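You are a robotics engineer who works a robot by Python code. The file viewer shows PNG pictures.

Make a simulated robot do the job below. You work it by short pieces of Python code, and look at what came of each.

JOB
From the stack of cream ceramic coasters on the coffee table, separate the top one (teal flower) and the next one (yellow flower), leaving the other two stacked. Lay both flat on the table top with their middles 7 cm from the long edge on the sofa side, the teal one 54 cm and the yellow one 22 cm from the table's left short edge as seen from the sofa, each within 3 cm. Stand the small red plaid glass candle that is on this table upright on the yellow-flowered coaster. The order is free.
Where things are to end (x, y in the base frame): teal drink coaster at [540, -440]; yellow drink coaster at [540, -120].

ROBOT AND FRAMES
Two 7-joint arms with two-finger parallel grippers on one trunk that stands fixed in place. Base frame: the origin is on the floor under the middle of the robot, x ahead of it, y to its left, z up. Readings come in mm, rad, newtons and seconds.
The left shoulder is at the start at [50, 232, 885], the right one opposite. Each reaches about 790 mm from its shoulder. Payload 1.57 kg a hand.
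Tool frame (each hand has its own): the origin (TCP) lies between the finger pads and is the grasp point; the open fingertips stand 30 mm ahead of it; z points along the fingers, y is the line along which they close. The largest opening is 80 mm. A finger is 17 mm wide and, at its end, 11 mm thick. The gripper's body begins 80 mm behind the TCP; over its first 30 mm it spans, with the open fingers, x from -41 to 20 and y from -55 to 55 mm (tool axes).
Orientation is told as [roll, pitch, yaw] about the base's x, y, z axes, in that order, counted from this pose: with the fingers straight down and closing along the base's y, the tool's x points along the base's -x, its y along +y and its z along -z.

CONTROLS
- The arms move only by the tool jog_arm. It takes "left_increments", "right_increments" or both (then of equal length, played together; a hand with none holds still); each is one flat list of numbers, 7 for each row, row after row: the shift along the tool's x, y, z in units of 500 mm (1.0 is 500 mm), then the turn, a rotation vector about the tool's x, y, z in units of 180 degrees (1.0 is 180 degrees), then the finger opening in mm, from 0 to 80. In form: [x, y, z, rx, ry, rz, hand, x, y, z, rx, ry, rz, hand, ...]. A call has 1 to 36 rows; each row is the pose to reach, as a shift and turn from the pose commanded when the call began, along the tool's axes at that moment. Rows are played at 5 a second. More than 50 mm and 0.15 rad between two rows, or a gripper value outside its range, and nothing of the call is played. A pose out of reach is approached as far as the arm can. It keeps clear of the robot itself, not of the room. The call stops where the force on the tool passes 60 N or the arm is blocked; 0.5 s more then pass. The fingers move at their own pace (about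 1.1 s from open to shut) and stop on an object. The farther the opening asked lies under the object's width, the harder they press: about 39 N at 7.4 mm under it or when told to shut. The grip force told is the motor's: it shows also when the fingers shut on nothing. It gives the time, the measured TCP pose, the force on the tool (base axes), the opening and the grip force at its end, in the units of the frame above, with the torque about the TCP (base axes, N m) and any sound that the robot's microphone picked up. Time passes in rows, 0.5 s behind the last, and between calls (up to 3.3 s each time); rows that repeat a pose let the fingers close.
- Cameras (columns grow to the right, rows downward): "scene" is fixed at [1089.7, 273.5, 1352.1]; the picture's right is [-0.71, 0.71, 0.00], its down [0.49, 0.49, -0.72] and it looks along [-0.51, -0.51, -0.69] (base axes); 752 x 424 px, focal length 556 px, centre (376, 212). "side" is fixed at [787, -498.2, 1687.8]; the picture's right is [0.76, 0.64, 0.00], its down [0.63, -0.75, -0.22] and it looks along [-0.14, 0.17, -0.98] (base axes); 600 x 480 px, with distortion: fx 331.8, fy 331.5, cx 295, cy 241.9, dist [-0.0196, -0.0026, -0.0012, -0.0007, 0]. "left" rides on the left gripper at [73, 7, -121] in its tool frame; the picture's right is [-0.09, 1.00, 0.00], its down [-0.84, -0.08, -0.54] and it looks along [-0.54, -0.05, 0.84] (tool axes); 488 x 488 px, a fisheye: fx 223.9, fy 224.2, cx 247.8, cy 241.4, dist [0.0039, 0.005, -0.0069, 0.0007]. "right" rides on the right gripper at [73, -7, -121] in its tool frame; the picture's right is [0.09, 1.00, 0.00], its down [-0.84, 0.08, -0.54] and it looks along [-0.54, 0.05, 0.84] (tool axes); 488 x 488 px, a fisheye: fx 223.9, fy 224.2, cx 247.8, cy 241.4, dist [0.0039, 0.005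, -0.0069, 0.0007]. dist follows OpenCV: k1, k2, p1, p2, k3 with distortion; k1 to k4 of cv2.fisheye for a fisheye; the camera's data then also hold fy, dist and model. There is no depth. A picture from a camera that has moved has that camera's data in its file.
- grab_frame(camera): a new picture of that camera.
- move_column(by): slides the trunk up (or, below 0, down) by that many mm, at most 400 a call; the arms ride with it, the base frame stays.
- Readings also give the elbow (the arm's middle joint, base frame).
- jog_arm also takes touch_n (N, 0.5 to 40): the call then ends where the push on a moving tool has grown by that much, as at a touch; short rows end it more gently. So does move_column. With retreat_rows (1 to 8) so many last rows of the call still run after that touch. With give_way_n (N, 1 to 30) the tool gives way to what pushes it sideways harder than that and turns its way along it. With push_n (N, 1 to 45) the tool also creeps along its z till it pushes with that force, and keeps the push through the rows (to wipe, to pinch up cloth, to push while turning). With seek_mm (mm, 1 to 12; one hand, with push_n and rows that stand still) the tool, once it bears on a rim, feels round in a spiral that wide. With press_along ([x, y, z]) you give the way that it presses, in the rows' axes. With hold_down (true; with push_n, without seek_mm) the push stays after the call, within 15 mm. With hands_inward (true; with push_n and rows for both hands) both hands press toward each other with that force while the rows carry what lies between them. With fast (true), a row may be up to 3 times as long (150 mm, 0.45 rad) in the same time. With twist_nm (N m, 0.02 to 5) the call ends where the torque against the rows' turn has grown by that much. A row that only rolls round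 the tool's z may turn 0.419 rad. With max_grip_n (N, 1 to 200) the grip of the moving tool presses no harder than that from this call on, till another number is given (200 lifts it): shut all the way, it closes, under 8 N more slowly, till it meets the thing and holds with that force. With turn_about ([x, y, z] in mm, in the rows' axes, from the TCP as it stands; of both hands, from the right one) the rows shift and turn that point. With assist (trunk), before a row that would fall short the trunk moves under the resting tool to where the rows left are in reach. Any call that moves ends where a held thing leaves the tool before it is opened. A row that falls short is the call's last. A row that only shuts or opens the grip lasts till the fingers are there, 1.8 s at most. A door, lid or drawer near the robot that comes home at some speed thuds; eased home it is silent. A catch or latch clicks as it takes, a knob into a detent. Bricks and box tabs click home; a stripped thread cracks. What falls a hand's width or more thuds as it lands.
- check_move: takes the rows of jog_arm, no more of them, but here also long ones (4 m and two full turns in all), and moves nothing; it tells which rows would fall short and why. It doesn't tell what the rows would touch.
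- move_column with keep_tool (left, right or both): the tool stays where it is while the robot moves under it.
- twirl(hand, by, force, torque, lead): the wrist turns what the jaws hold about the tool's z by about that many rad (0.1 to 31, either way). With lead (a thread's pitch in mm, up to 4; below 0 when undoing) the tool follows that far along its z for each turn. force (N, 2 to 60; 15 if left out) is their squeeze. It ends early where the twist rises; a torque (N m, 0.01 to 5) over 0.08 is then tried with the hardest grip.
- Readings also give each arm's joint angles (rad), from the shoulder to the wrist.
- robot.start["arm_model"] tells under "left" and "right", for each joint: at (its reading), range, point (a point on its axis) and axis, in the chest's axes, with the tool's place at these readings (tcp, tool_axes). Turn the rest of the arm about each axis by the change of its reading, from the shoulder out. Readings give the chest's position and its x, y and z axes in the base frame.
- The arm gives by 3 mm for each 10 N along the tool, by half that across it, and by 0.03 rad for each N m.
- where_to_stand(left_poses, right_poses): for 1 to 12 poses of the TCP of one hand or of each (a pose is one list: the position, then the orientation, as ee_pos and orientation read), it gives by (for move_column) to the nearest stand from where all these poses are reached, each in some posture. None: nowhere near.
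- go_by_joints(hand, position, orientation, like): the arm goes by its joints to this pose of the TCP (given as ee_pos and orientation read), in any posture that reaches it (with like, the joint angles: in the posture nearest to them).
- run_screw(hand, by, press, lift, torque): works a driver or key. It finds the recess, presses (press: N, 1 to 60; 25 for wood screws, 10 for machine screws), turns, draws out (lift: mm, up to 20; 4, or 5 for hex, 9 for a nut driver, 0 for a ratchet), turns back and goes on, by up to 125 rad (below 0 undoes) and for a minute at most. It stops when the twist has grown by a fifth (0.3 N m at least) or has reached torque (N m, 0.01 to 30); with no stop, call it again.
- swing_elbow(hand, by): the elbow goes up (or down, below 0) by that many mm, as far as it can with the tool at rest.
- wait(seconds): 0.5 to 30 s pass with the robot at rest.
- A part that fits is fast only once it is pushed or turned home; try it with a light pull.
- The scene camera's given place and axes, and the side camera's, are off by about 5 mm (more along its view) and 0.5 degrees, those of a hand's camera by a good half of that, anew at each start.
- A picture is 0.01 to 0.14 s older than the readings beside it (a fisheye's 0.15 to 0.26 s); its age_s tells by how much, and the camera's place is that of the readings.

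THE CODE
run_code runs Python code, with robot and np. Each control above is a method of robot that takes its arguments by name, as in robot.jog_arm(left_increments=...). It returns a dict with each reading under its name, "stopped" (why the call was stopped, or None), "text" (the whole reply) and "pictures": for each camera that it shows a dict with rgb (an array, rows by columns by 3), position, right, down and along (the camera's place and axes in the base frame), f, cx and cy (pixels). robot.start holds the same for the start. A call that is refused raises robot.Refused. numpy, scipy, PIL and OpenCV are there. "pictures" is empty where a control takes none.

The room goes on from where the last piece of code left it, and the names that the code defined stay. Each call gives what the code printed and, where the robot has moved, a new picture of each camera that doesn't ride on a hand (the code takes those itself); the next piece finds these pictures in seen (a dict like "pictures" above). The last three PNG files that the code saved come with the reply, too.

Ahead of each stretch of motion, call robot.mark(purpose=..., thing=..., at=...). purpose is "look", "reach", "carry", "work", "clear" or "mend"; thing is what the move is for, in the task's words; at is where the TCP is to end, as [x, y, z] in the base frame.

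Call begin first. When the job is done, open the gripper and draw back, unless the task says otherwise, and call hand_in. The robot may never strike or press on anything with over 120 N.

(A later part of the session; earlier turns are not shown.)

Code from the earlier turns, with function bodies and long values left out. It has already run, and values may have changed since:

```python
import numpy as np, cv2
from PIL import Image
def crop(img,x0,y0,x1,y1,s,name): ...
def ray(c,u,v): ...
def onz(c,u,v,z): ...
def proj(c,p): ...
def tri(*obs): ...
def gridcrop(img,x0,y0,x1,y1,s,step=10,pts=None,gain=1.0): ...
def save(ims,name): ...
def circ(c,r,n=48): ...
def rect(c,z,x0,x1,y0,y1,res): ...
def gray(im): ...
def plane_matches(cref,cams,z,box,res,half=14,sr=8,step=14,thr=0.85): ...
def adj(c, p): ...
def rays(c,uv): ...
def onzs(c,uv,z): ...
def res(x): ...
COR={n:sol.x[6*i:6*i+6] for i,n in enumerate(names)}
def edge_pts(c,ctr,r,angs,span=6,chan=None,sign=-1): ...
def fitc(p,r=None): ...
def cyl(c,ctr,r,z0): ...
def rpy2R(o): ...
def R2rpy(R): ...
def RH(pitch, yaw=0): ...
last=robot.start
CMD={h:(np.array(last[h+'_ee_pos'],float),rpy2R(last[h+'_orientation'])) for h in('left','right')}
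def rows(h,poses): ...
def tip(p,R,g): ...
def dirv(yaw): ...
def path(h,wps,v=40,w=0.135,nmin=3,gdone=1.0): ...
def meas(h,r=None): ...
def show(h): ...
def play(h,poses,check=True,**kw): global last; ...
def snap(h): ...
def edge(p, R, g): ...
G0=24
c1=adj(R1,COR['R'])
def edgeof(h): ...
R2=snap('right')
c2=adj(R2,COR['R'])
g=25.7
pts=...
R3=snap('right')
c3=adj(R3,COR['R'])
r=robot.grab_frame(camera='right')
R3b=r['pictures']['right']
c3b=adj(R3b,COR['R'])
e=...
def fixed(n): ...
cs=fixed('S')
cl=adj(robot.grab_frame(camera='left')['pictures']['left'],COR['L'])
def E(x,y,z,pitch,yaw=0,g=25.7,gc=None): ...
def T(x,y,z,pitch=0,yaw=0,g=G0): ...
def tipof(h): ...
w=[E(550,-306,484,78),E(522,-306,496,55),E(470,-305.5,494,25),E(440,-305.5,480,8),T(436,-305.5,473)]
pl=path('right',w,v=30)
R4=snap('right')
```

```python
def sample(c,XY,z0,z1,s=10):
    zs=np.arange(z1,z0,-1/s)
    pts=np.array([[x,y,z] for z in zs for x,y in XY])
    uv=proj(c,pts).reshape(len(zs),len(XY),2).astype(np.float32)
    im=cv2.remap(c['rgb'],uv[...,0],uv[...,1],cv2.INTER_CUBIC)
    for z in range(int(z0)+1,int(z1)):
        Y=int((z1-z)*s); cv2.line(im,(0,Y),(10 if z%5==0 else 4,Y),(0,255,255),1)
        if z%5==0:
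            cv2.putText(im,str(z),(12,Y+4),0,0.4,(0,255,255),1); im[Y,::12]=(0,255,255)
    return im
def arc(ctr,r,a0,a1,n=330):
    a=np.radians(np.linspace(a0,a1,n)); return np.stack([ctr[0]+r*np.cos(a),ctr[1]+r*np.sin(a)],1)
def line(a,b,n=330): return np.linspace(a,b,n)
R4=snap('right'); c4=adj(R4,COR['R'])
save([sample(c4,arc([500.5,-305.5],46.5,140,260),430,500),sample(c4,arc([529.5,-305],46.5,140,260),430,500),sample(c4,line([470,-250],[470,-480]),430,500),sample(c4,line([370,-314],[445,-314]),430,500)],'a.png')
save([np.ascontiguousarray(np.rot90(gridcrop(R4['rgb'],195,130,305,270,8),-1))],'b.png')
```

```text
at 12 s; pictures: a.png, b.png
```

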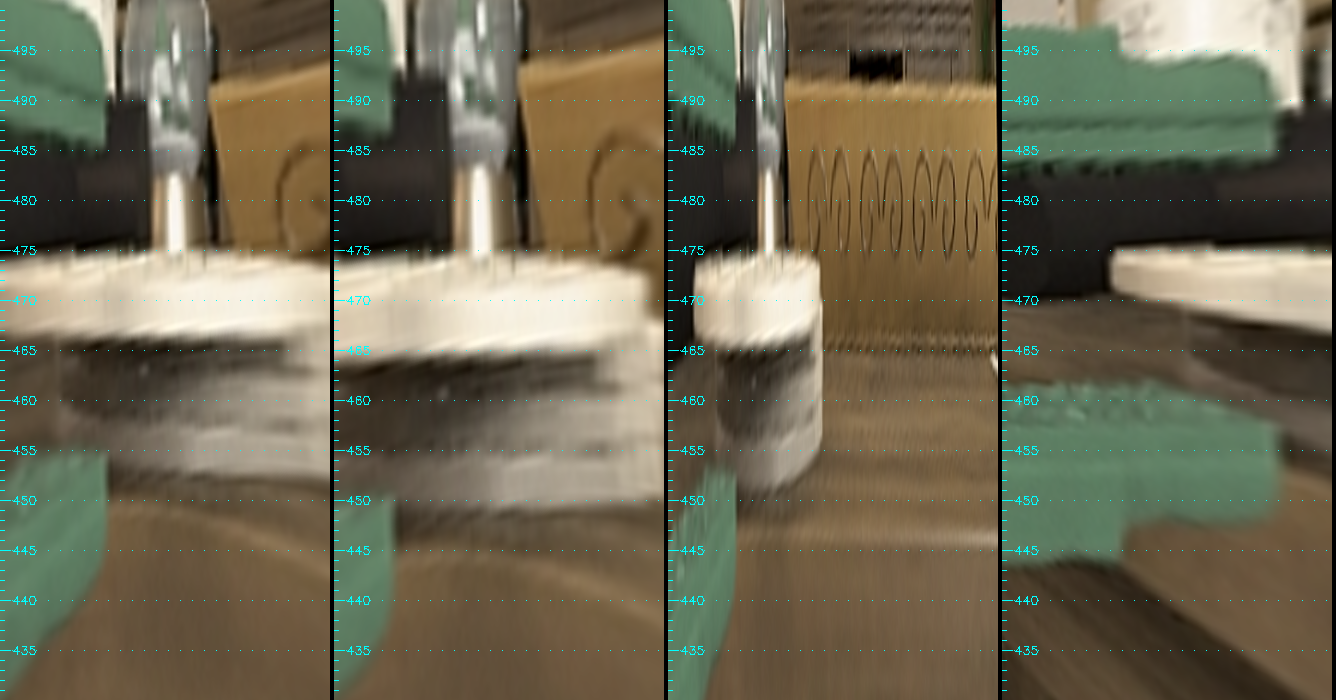

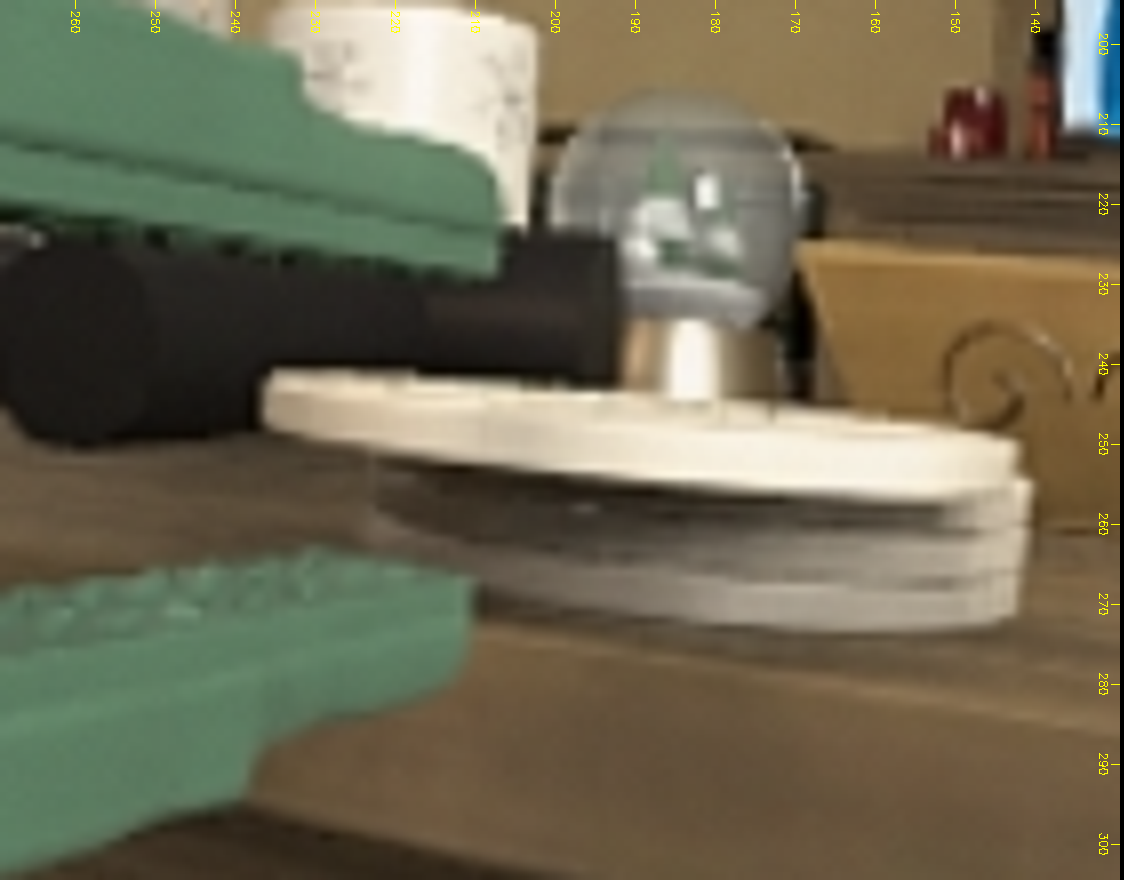

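```python
CMD['right']=(CMD['right'][0]+[0.3,-0.2,-2.1],CMD['right'][1])
pl=[T(x,-305.5,471,g=16) for x in (440,447,455,463,469,472.5,474)]
robot.mark(purpose='reach',thing='teal flower coaster',at=[444.,-305.5,471.])
play('right',pl); print(tipof('right'))
R5=snap('right'); c5=adj(R5,COR['R'])
save([sample(c5,arc([500.5,-305.5],46.5,160,260),430,500),sample(c5,arc([529.5,-305],46.5,160,260),430,500),sample(c5,line([470,-250],[470,-480]),430,500),sample(c5,line([410,-314],[485,-314]),430,500)],'a.png')
Image.fromarray(np.rot90(R5['rgb'],-1)).resize((976,976),Image.BICUBIC).save('r.png')
```

```text
t 13.3 stop: None {'ee_pos': [444.1, -305.3, 470.4], 'orientation': [-1.575, 0.0, 1.572], 'contact_force': [0.7, 0.2, 0.4], 'ft_torque': [0.02, 0.0, 0.03], 'gripper_width': 15.7, 'grasp_force': 0.0, 'joint angles': [0.014, 0.778, -0.932, 1.449, -1.656, -0.929, 0.929], 'elbow': [65.3, -427.0, 664.8], "joints allow a turn about the tool's z of": [2.094, -4.538]} [-0.9, -0.3, 885.0]
["right joints allow a turn about the tool's z of: [2.094, -4.538]"]
[ 474.1   -305.264  470.526]
at 13 s; pictures: scene, side, a.png, r.png
```

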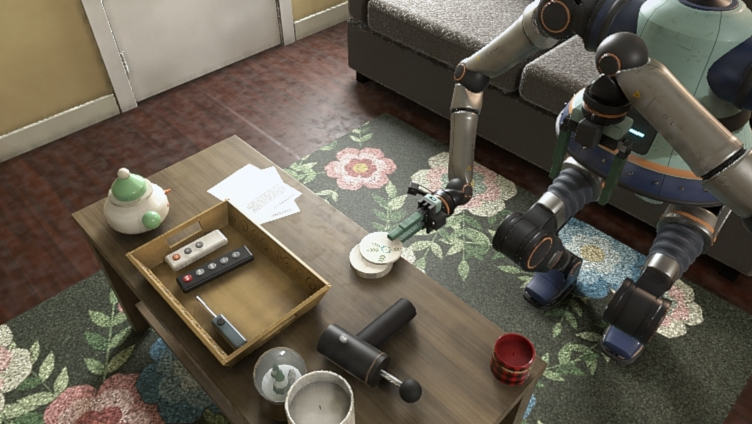

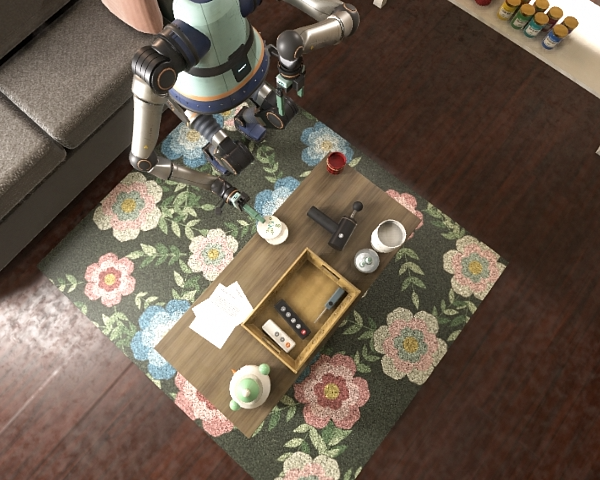

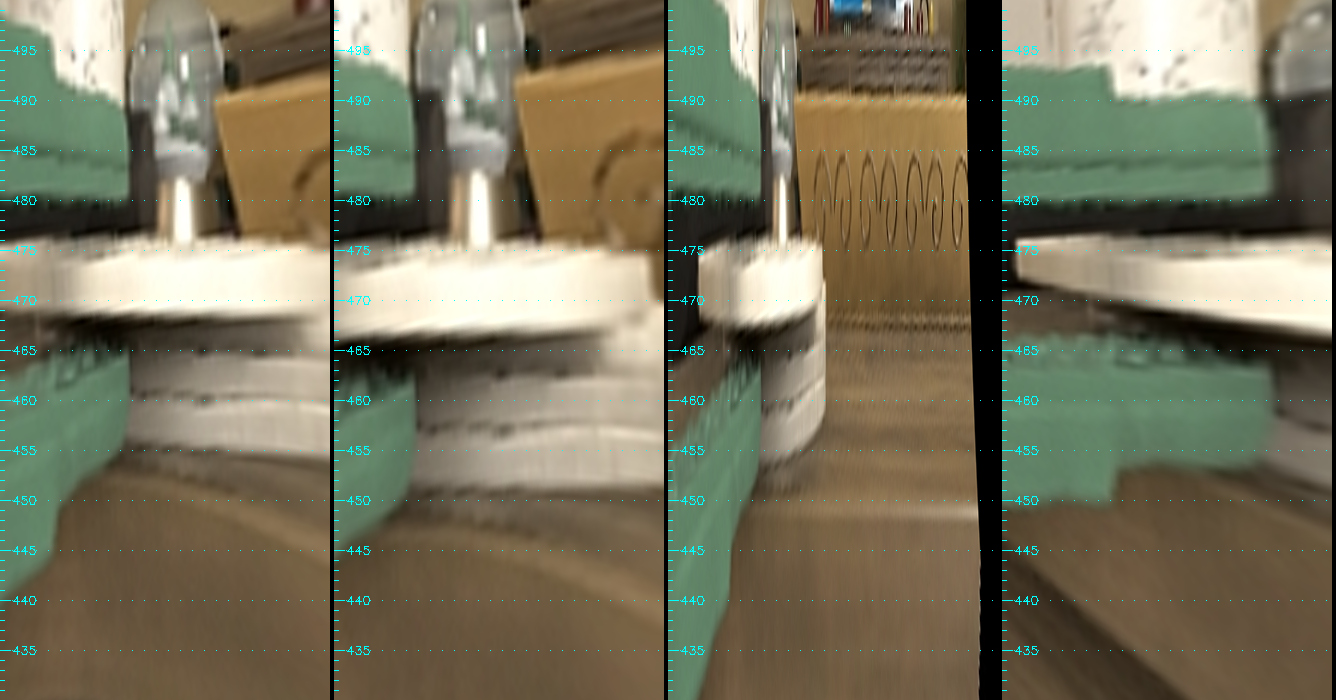

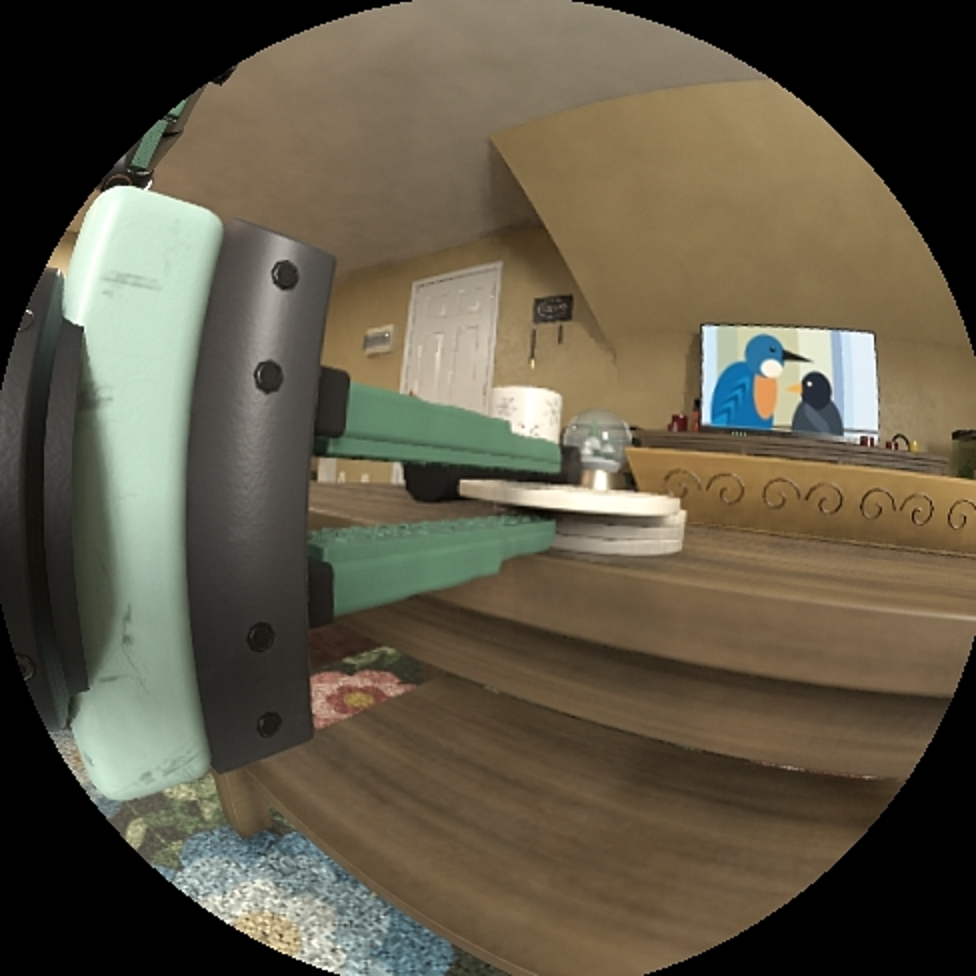

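```python
play('right',[T(474,-305.5,471,g=0)],max_grip_n=25)
assert last['right_gripper_width']>2 and not last['stopped']
w=[T(472,-310,482,g=0),T(467,-375,484,g=0),T(465,-432,474,g=0),T(465,-440,459,g=0)]
pl=path('right',w,v=20); print(len(pl))
robot.mark(purpose='carry',thing='teal flower coaster',at=[435.,-440.,452.])
play('right',pl); print(tipof('right'))
R6=snap('right'); c6=adj(R6,COR['R'])
save([sample(c6,arc([491.5,-440],46.5,160,260),430,500),sample(c6,line([470,-380],[470,-580]),430,500),sample(c6,line([400,-448.5],[475,-448.5]),430,500)],'a.png')
Image.fromarray(np.rot90(R6['rgb'],-1)).resize((976,976),Image.BICUBIC).save('r.png')
```

```text
t 14.6 stop: None {'ee_pos': [444.1, -305.3, 470.4], 'orientation': [-1.575, 0.0, 1.572], 'contact_force': [0.4, -0.3, -0.3], 'mean force': [-0.11, -0.16, -0.04], 'ft_torque': [0.03, -0.06, 0.0], 'gripper_width': 5.3, 'grasp_force': 24.6, 'joint angles': [0.014, 0.778, -0.934, 1.449, -1.656, -0.929, 0.929], 'elbow': [65.3, -427.0, 664.8], "joints allow a turn about the tool's z of": [2.094, -4.538]} [-0.9, -0.3, 885.0]
["right joints allow a turn about the tool's z of: [2.094, -4.538]"]
10
t 17.0 stop: None {'ee_pos': [437.0, -440.6, 459.7], 'orientation': [-1.571, 0.001, 1.571], 'contact_force': [-0.7, 0.4, -0.5], 'ft_torque': [-0.02, 0.07, 0.01], 'gripper_width': 5.4, 'grasp_force': 20.6, 'joint angles': [0.045, 0.939, -0.963, 1.173, -1.826, -0.972, 1.407], 'elbow': [68.1, -462.7, 697.8], "joints allow a turn about the tool's z of": [1.571, -4.538]} [-0.9, -0.3, 885.0]
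["right joints allow a turn about the tool's z of: [1.571, -4.538]"]
[ 467.    -440.594  459.706]
at 17 s; pictures: scene, side, a.png, r.png
```

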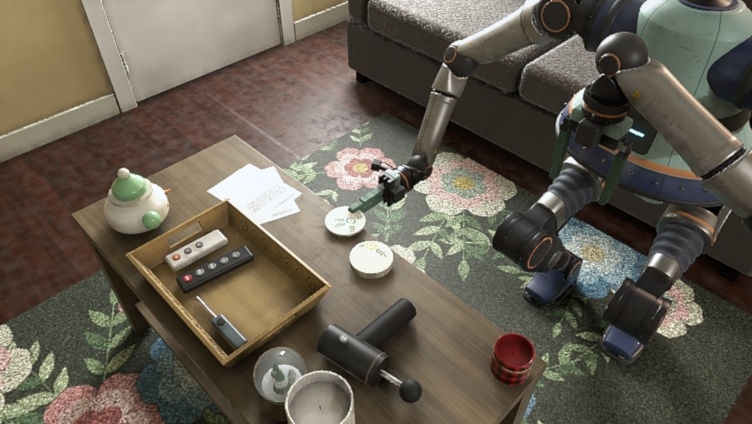

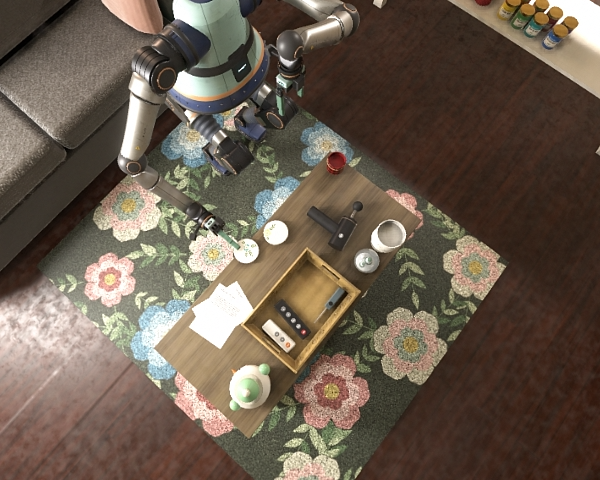

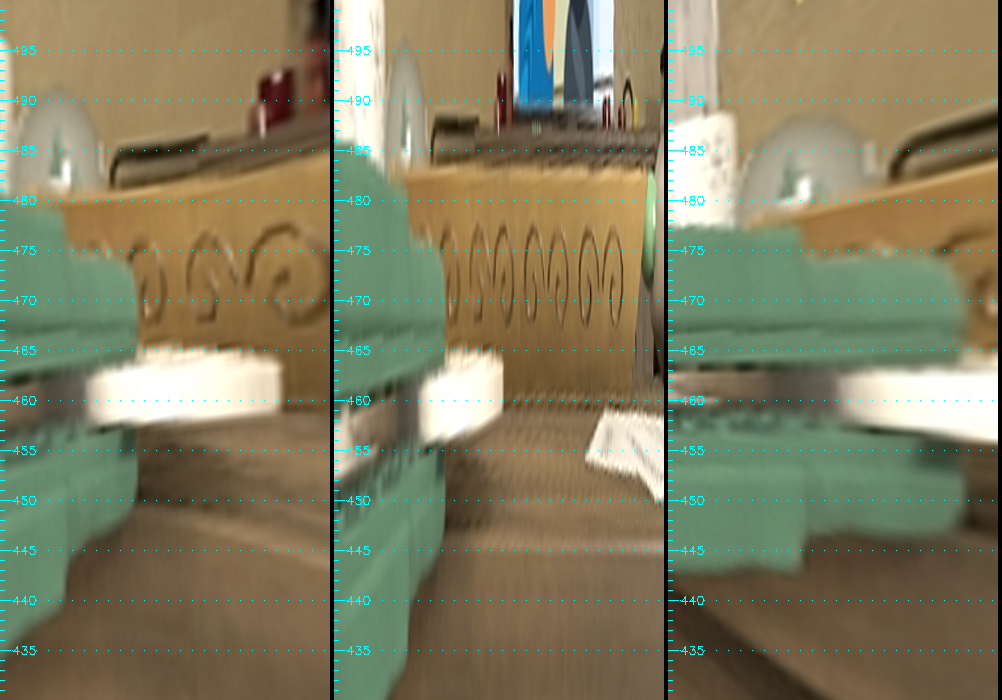

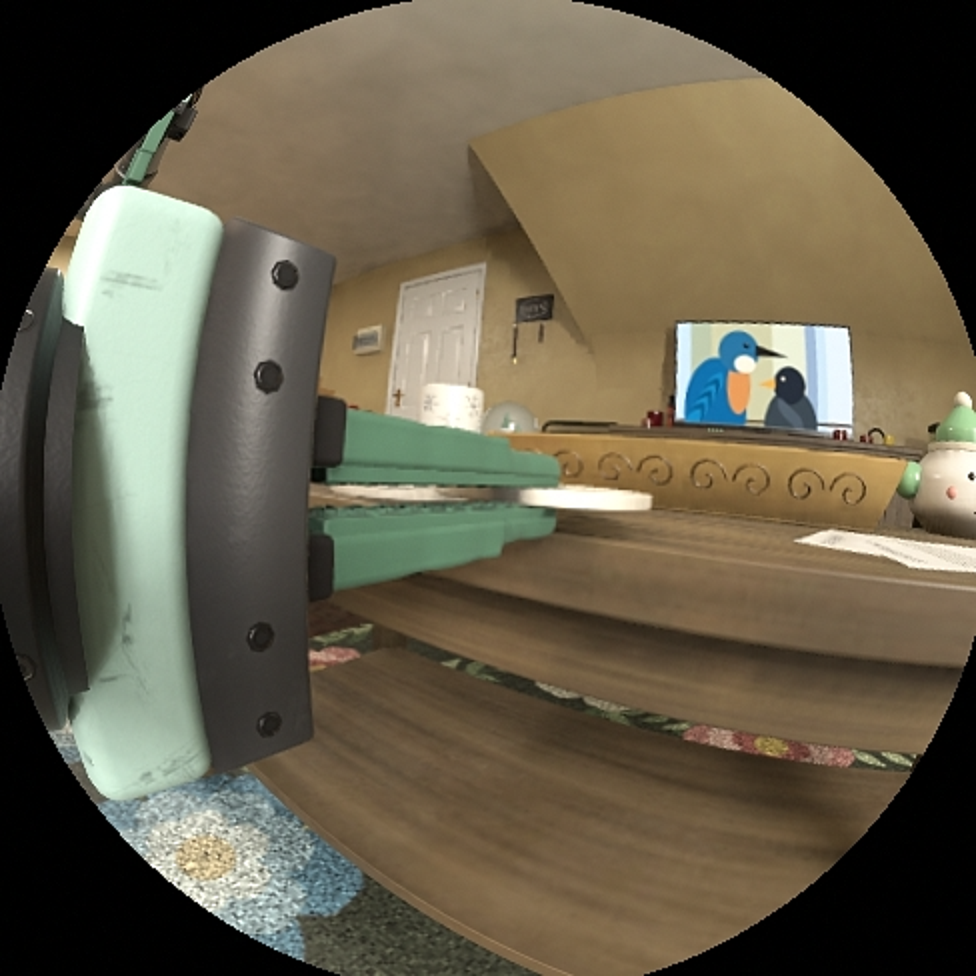

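```python
pl=[T(464.5,-440,z,g=0) for z in (456.5,454.2,452.5,451.3)]
play('right',pl,touch_n=4); print(tipof('right'))
R7=snap('right'); c7=adj(R7,COR['R'])
save([sample(c7,arc([491.5,-440],46.5,160,260),430,500),sample(c7,line([470,-380],[470,-580]),430,500),sample(c7,line([400,-448.5],[475,-448.5]),430,500)],'a.png')
save([np.ascontiguousarray(np.rot90(gridcrop(R7['rgb'],195,130,305,270,8),-1))],'b.png')
cs=fixed('S');e=edge_pts(cs,[491,-440,454.5],46.5,np.r_[-110:110:6]); print(fitc(onzs(cs,e[:,:2],454.5),46.9))
```

```text
t 18.0 stop: None {'ee_pos': [435.7, -441.5, 452.8], 'orientation': [-1.571, -0.001, 1.571], 'contact_force': [0.2, -0.5, 0.7], 'ft_torque': [0.03, 0.01, 0.05], 'gripper_width': 5.4, 'grasp_force': 20.7, 'joint angles': [0.056, 0.913, -0.974, 1.127, -1.845, -0.983, 1.429], 'elbow': [72.4, -455.0, 693.7], "joints allow a turn about the tool's z of": [1.571, -4.538]} [-0.9, -0.3, 885.0]
["right joints allow a turn about the tool's z of: [1.571, -4.538]"]
[ 465.7   -441.494  452.806]
(array([ 490.091, -433.461,   40.   ]), np.float64(1.2591891324888635))
at 18 s; pictures: scene, side, a.png, b.png
```

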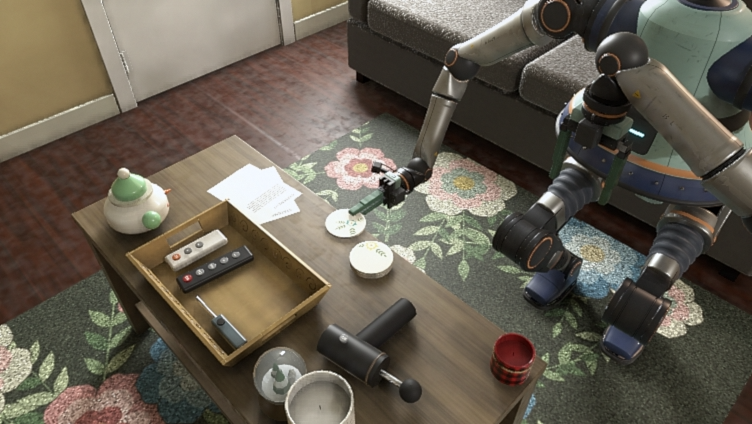

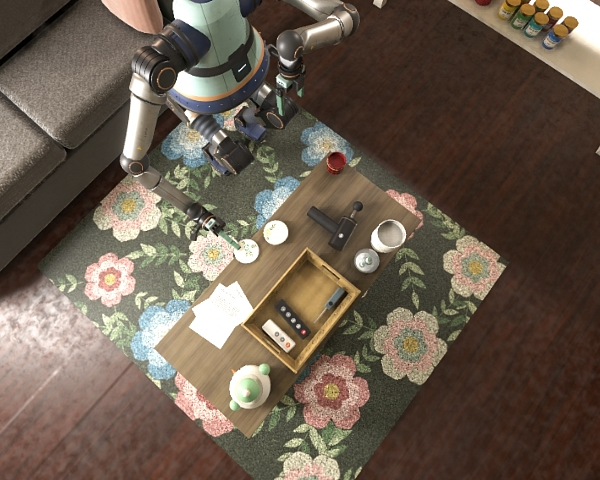

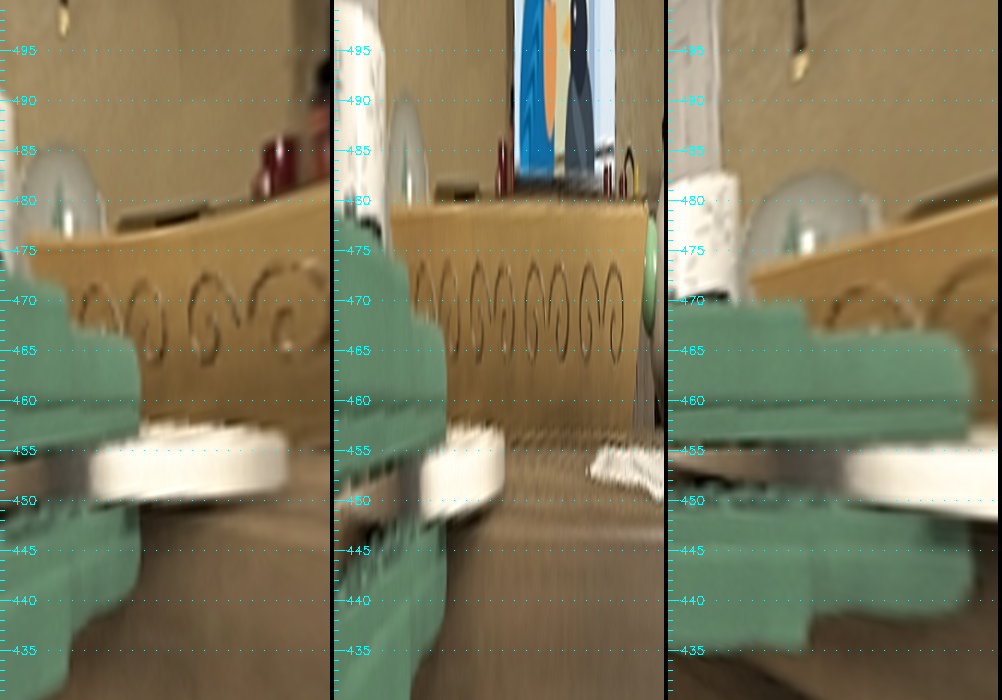

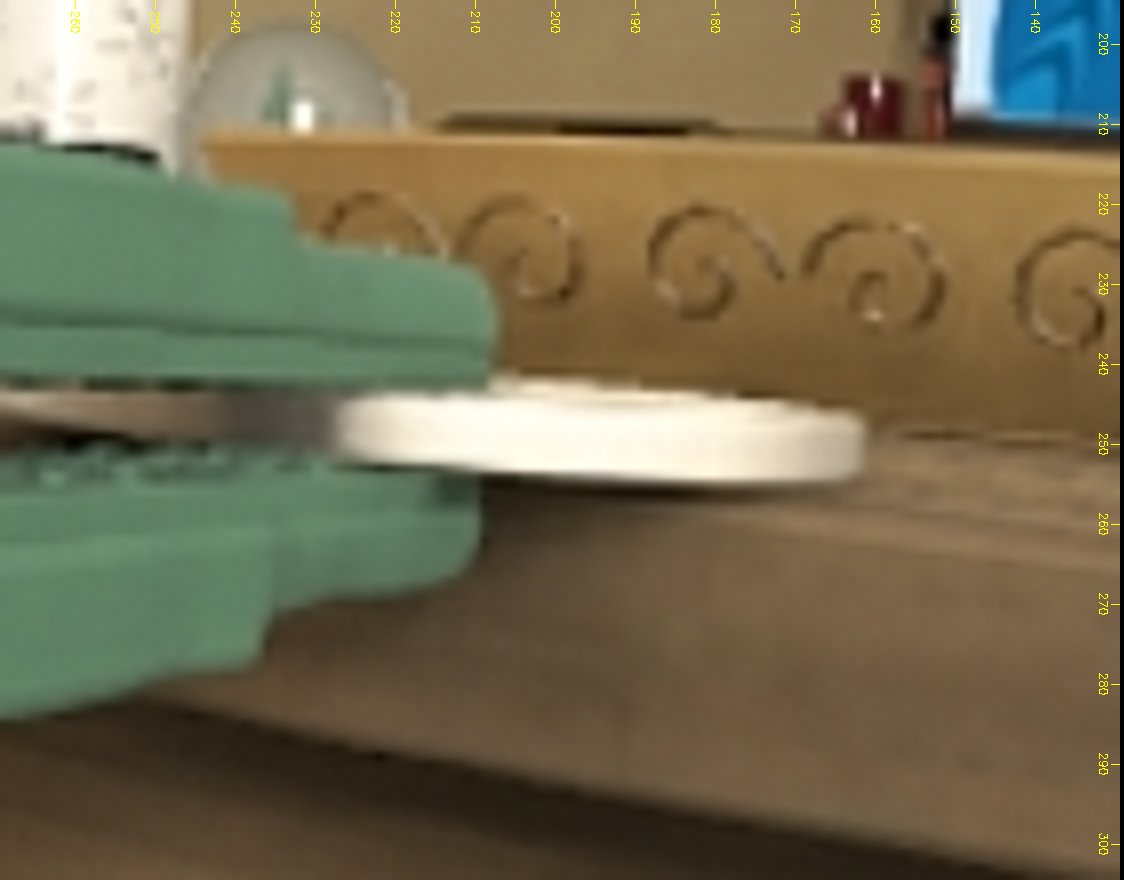

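```python
G0=20
robot.mark(purpose='clear',thing='teal flower coaster',at=[406.,-440.,452.])
pl=[T(464.5,-440,449.9,g=0),T(464.5,-440,449.9,g=20)]
pl+=[T(459,-440,450,g=20),T(449,-440,450,g=20),T(440,-440,450.5,1,g=20),T(435,-440,455,5,g=20),T(436,-440,463,11,g=20),E(434,-440,448,15,g=20),E(437,-440,448.4,15,g=20)]
play('right',pl); print(edgeof('right'))
R8=snap('right'); c8=adj(R8,COR['R'])
save([sample(c8,arc([491.5,-440],46.5,160,260),430,500),sample(c8,line([470,-380],[470,-580]),430,500),sample(c8,line([385,-448.5],[460,-448.5]),430,500)],'a.png')
Image.fromarray(np.rot90(R8['rgb'],-1)).resize((976,976),Image.BICUBIC).save('r.png')
def find(ctr,z,angs=np.r_[0:360:8]):
    out=[]
    for n in 'SD':
        c=fixed(n); q=np.array(ctr,float)
        for sp in (12,5):
            e=edge_pts(c,[*q[:2],z],47,angs,span=sp); f=fitc(onzs(c,e[:,:2],z),47.1); q=f[0]
        print(n,f); out.append(q[:2])
    return np.mean(out,0)
find([491,-440],454.3); find([529,-304],466.5)
```

```text
t 20.5 stop: None {'ee_pos': [416.1, -440.4, 476.6], 'orientation': [-1.313, 0.001, 1.575], 'contact_force': [-0.1, -0.8, -0.3], 'ft_torque': [0.0, 0.0, -0.01], 'gripper_width': 20.4, 'grasp_force': 0.1, 'joint angles': [-0.084, 1.189, -0.894, 1.55, -1.501, -0.731, 1.152], 'elbow': [49.3, -498.8, 757.7], "joints allow a turn about the tool's z of": [1.745, -4.189]} [-0.9, -0.3, 885.0]
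["right joints allow a turn about the tool's z of: [1.745, -4.189]"]
[ 439.704 -440.329  448.452]
S (array([ 490.067, -430.324,   40.   ]), np.float64(0.27149782922192855))
D (array([ 489.872, -430.936,   40.   ]), np.float64(0.33127286398685385))
S (array([ 528.966, -305.556,   40.   ]), np.float64(0.33708654926559234))
D (array([ 529.325, -306.516,   40.   ]), np.float64(0.5873832447418508))
at 20 s; pictures: scene, side, a.png, r.png
```

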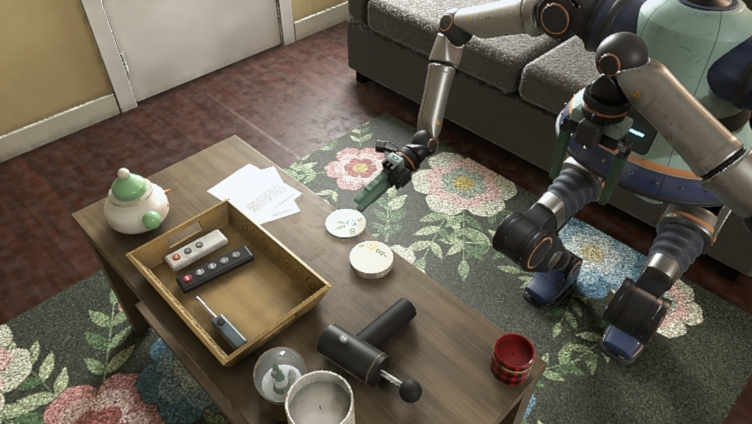

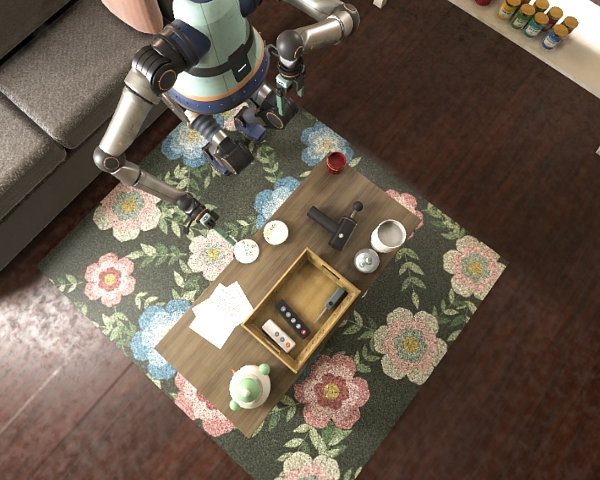

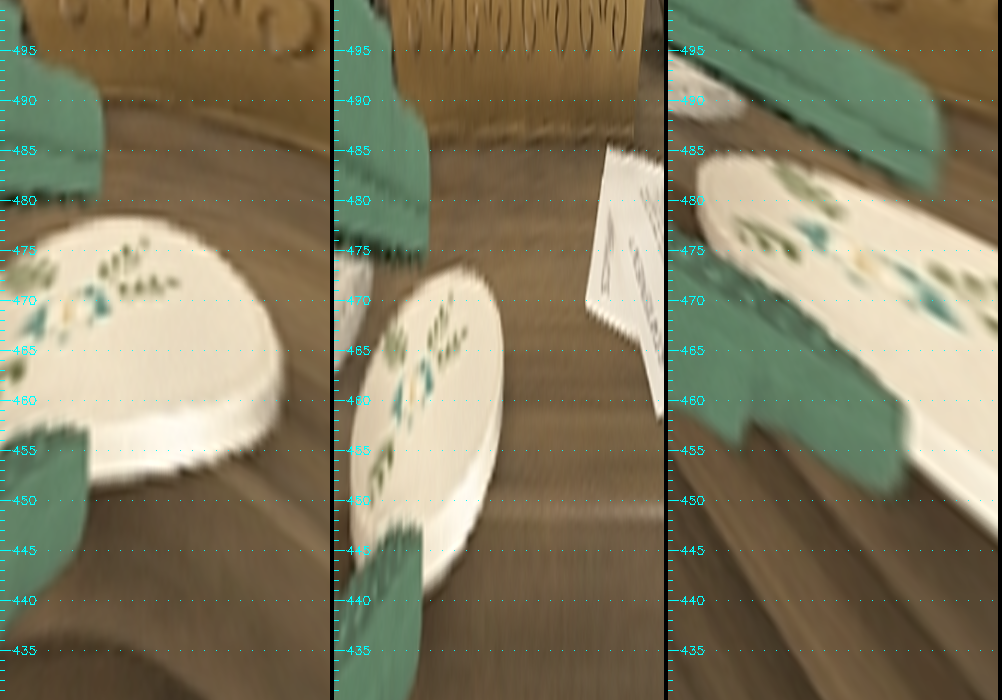

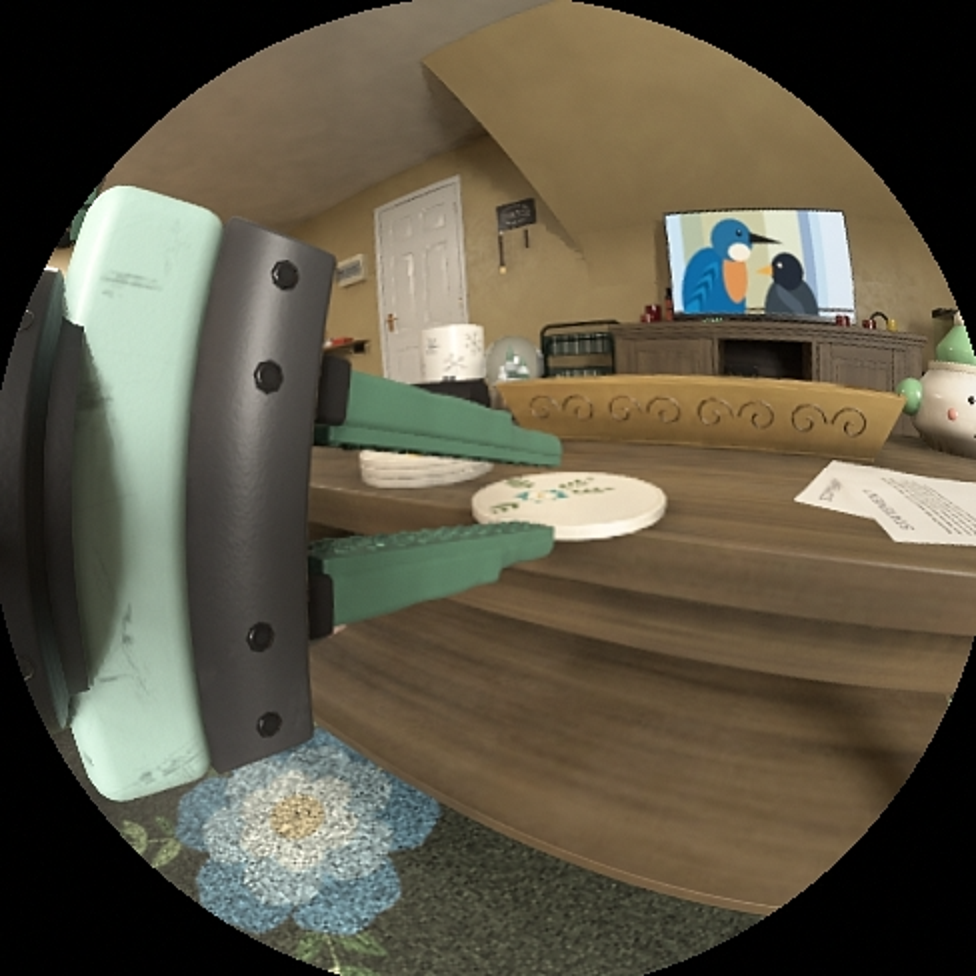

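```python
e=edge_pts(c8,[490,-431,455.5],46.5,np.r_[-80:100:6],span=15); print(fitc(onzs(c8,e[:,:2],455.5),46.5))
c0=np.array([490.,-431]); c1_=np.array([540.,-440]); d=(c1_-c0)/np.linalg.norm(c1_-c0); yw=np.degrees(np.arctan2(d[1],d[0]))
a=c0-48*d; b=c1_-48*d
pl=[E(437,-432,448.8,15,yw/2,g=20),E(439,-424,449,15,yw,g=20)]
for t in (0,.09,.2,.31,.42,.53,.64,.75,.86,.95,1): pl.append(E(*(a+(b-a)*t),449,15,yw,g=20))
robot.mark(purpose='work',thing='teal flower coaster',at=[float(x) for x in pl[-1][0]])
play('right',pl,touch_n=6); print(edgeof('right'))
R9=snap('right'); c9=adj(R9,COR['R'])
Image.fromarray(np.rot90(R9['rgb'],-1)).resize((976,976),Image.BICUBIC).save('r.png')
find([540,-440],454.3)
```

```text
(array([ 494.776, -429.934,   40.   ]), np.float64(0.5008162655176811))
t 23.4 stop: stopped in row 10 (right hand): the force on the tool changed by as much as was asked; the commanded pose now lies on the row's line, as far along as the tool got {'ee_pos': [445.8, -423.3, 477.2], 'orientation': [-1.313, 0.0, 1.398], 'contact_force': [-1.2, -0.1, 0.4], 'ft_torque': [0.0, 0.0, -0.01], 'gripper_width': 20.4, 'grasp_force': 0.0, 'joint angles': [-0.033, 1.054, -0.826, 1.597, -1.159, -0.756, 0.77], 'elbow': [59.3, -480.7, 727.4], "joints allow a turn about the tool's z of": [5.76, -3.84]} [-0.9, -0.3, 885.0]
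["right joints allow a turn about the tool's z of: [5.76, -3.84]", "stopped in row 10 (right hand): the force on the tool changed by as much as was asked; the commanded pose now lies on the row's line, as far along as the tool got"]
[ 469.052 -427.358  449.052]
S (array([ 544.571, -440.612,   40.   ]), np.float64(2.90167250005279))
D (array([ 542.978, -440.337,   40.   ]), np.float64(3.3429957807676587))
at 23 s; pictures: scene, side, r.png
```

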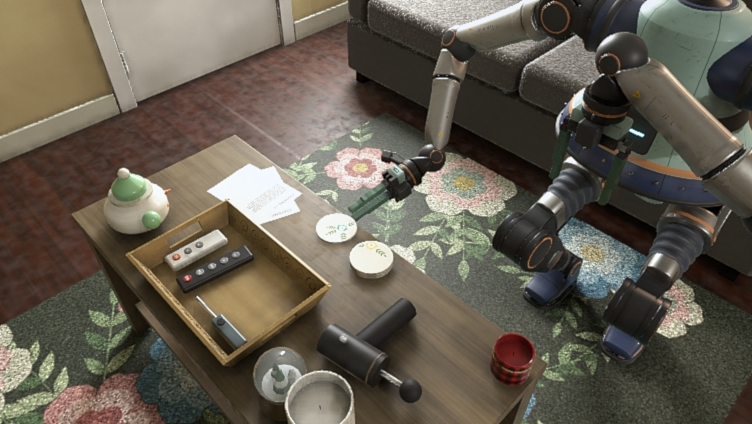

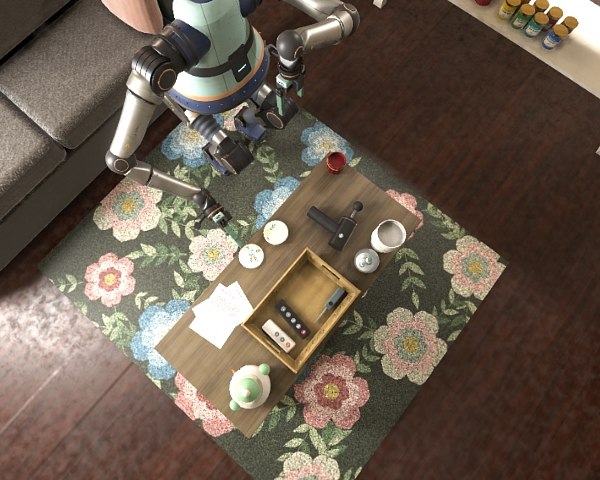

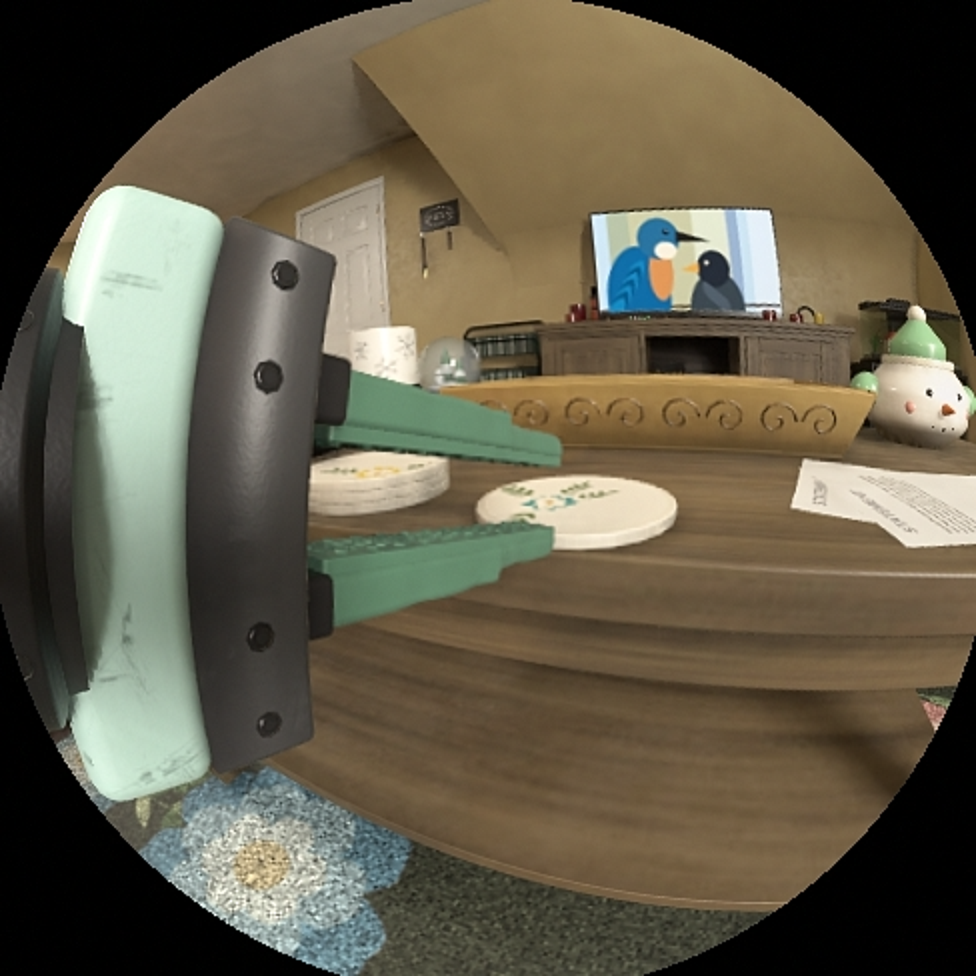

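```python
c0=find([516,-435],456)
e0=edgeof('right')
pl=[E(e0[0]-0.7,e0[1],451,15,yw,g=20.4),E(e0[0],e0[1],452,15,yw,g=20.4)]
b=e0[:2]+(np.array([540,-440])-c0)
print(b)
for t in (.1,.28,.48,.68,.87,1): pl.append(E(*(e0[:2]+(b-e0[:2])*t),452,15,yw,g=20.4))
robot.mark(purpose='work',thing='teal flower coaster',at=[float(x) for x in pl[-1][0]])
play('right',pl,touch_n=6); print(edgeof('right'))
R9=snap('right'); c9=adj(R9,COR['R'])
Image.fromarray(np.rot90(R9['rgb'],-1)).resize((976,976),Image.BICUBIC).save('r.png')
find([538,-440],455)
```

```text
S (array([ 516.664, -432.046,   40.   ]), np.float64(0.2912410252883646))
D (array([ 516.484, -434.055,   40.   ]), np.float64(0.25229515411248116))
[ 492.478 -434.308]
t 25.3 stop: None {'ee_pos': [468.8, -429.3, 479.4], 'orientation': [-1.31, 0.0, 1.39], 'contact_force': [-0.2, -0.3, 1.7], 'ft_torque': [0.0, -0.01, 0.0], 'gripper_width': 20.1, 'grasp_force': 0.1, 'joint angles': [0.028, 1.021, -0.813, 1.538, -1.134, -0.696, 0.745], 'elbow': [66.3, -474.8, 719.7], "joints allow a turn about the tool's z of": [5.76, -3.84]} [-0.9, -0.3, 885.0]
["right joints allow a turn about the tool's z of: [5.76, -3.84]"]
[ 491.974 -433.536  451.326]
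S (array([ 538.646, -436.345,   40.   ]), np.float64(0.30403215845794307))
D (array([ 538.576, -437.746,   40.   ]), np.float64(0.2833603587546989))
at 25 s; pictures: scene, side, r.png
```

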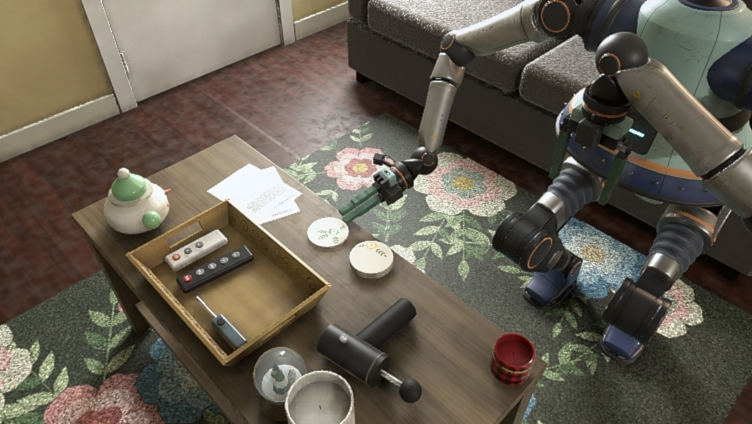

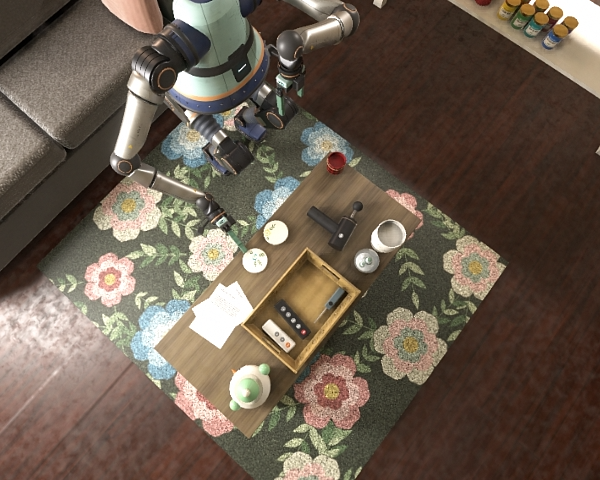

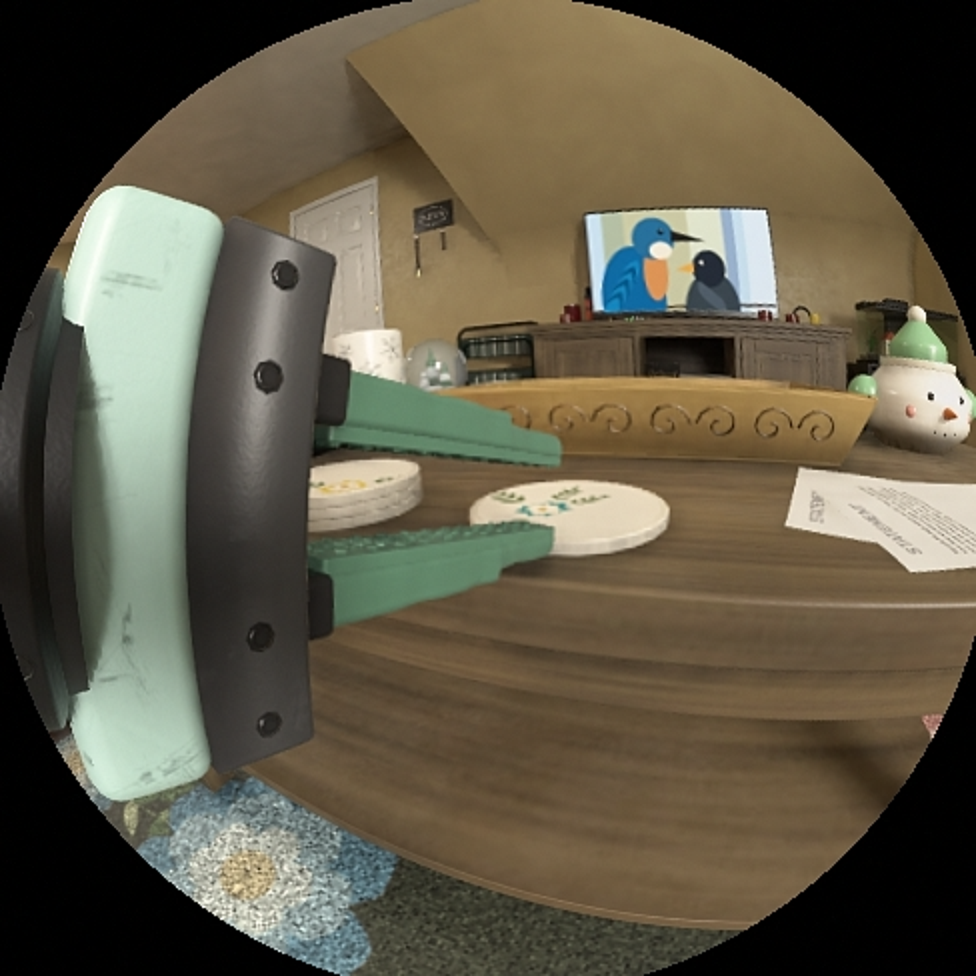

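```python
w=[E(488,-432,468,19,yw,g=20.1),E(525,-375,500,48,-5,g=20.1),E(577,-310,492,74,0,g=20.1),E(584,-305,477,79,0,g=20.1),E(584,-305,466.5,80,0,g=20.1)]
pl=path('right',w,v=28,w=0.125)+[E(583,-305,465.3,80,0,g=20.1)]; print(len(pl))
robot.mark(purpose='reach',thing='yellow flower coaster',at=[float(x) for x in pl[-1][0]])
play('right',pl); print(edgeof('right'))
R10=snap('right'); c10=adj(R10,COR['R'])
Image.fromarray(R10['rgb']).resize((976,976),Image.BICUBIC).save('r.png')
e=edge_pts(c10,[529.5,-305,468],46,np.r_[70:240:6]); print(fitc(onzs(c10,e[:,:2],468)))
def camtcp(c):
    B=np.stack([c['right'],c['down'],c['along']],1); Bt=np.array([[0.0938,0.9956,0],[-0.837,0.079,-0.5415],[-0.539,0.051,0.8407]]).T
    R=B@np.linalg.inv(Bt); return c['position']-R@np.array([73,-7,-121.])
for c in (R2,R3,R10): print(camtcp(c))
```

```text
13
t 28.3 stop: None {'ee_pos': [597.7, -305.9, 498.8], 'orientation': [-0.178, -0.001, 1.572], 'contact_force': [0.1, 0.6, 0.6], 'ft_torque': [0.01, -0.01, 0.01], 'gripper_width': 20.1, 'grasp_force': 0.1, 'joint angles': [1.075, 0.513, -1.164, 0.827, 1.11, -1.216, -1.293], 'elbow': [288.9, -360.5, 766.7], "joints allow a turn about the tool's z of": [4.538, -1.745]} [-0.9, -0.3, 885.0]
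["right joints allow a turn about the tool's z of: [4.538, -1.745]"]
[ 582.294 -305.885  465.547]
(array([ 529.885, -304.755,   46.232]), np.float64(0.14528838412120848))
[ 588.685 -305.544  506.563]
[ 566.559 -305.786  502.688]
[ 598.149 -304.869  499.207]
at 28 s; pictures: scene, side, r.png
```

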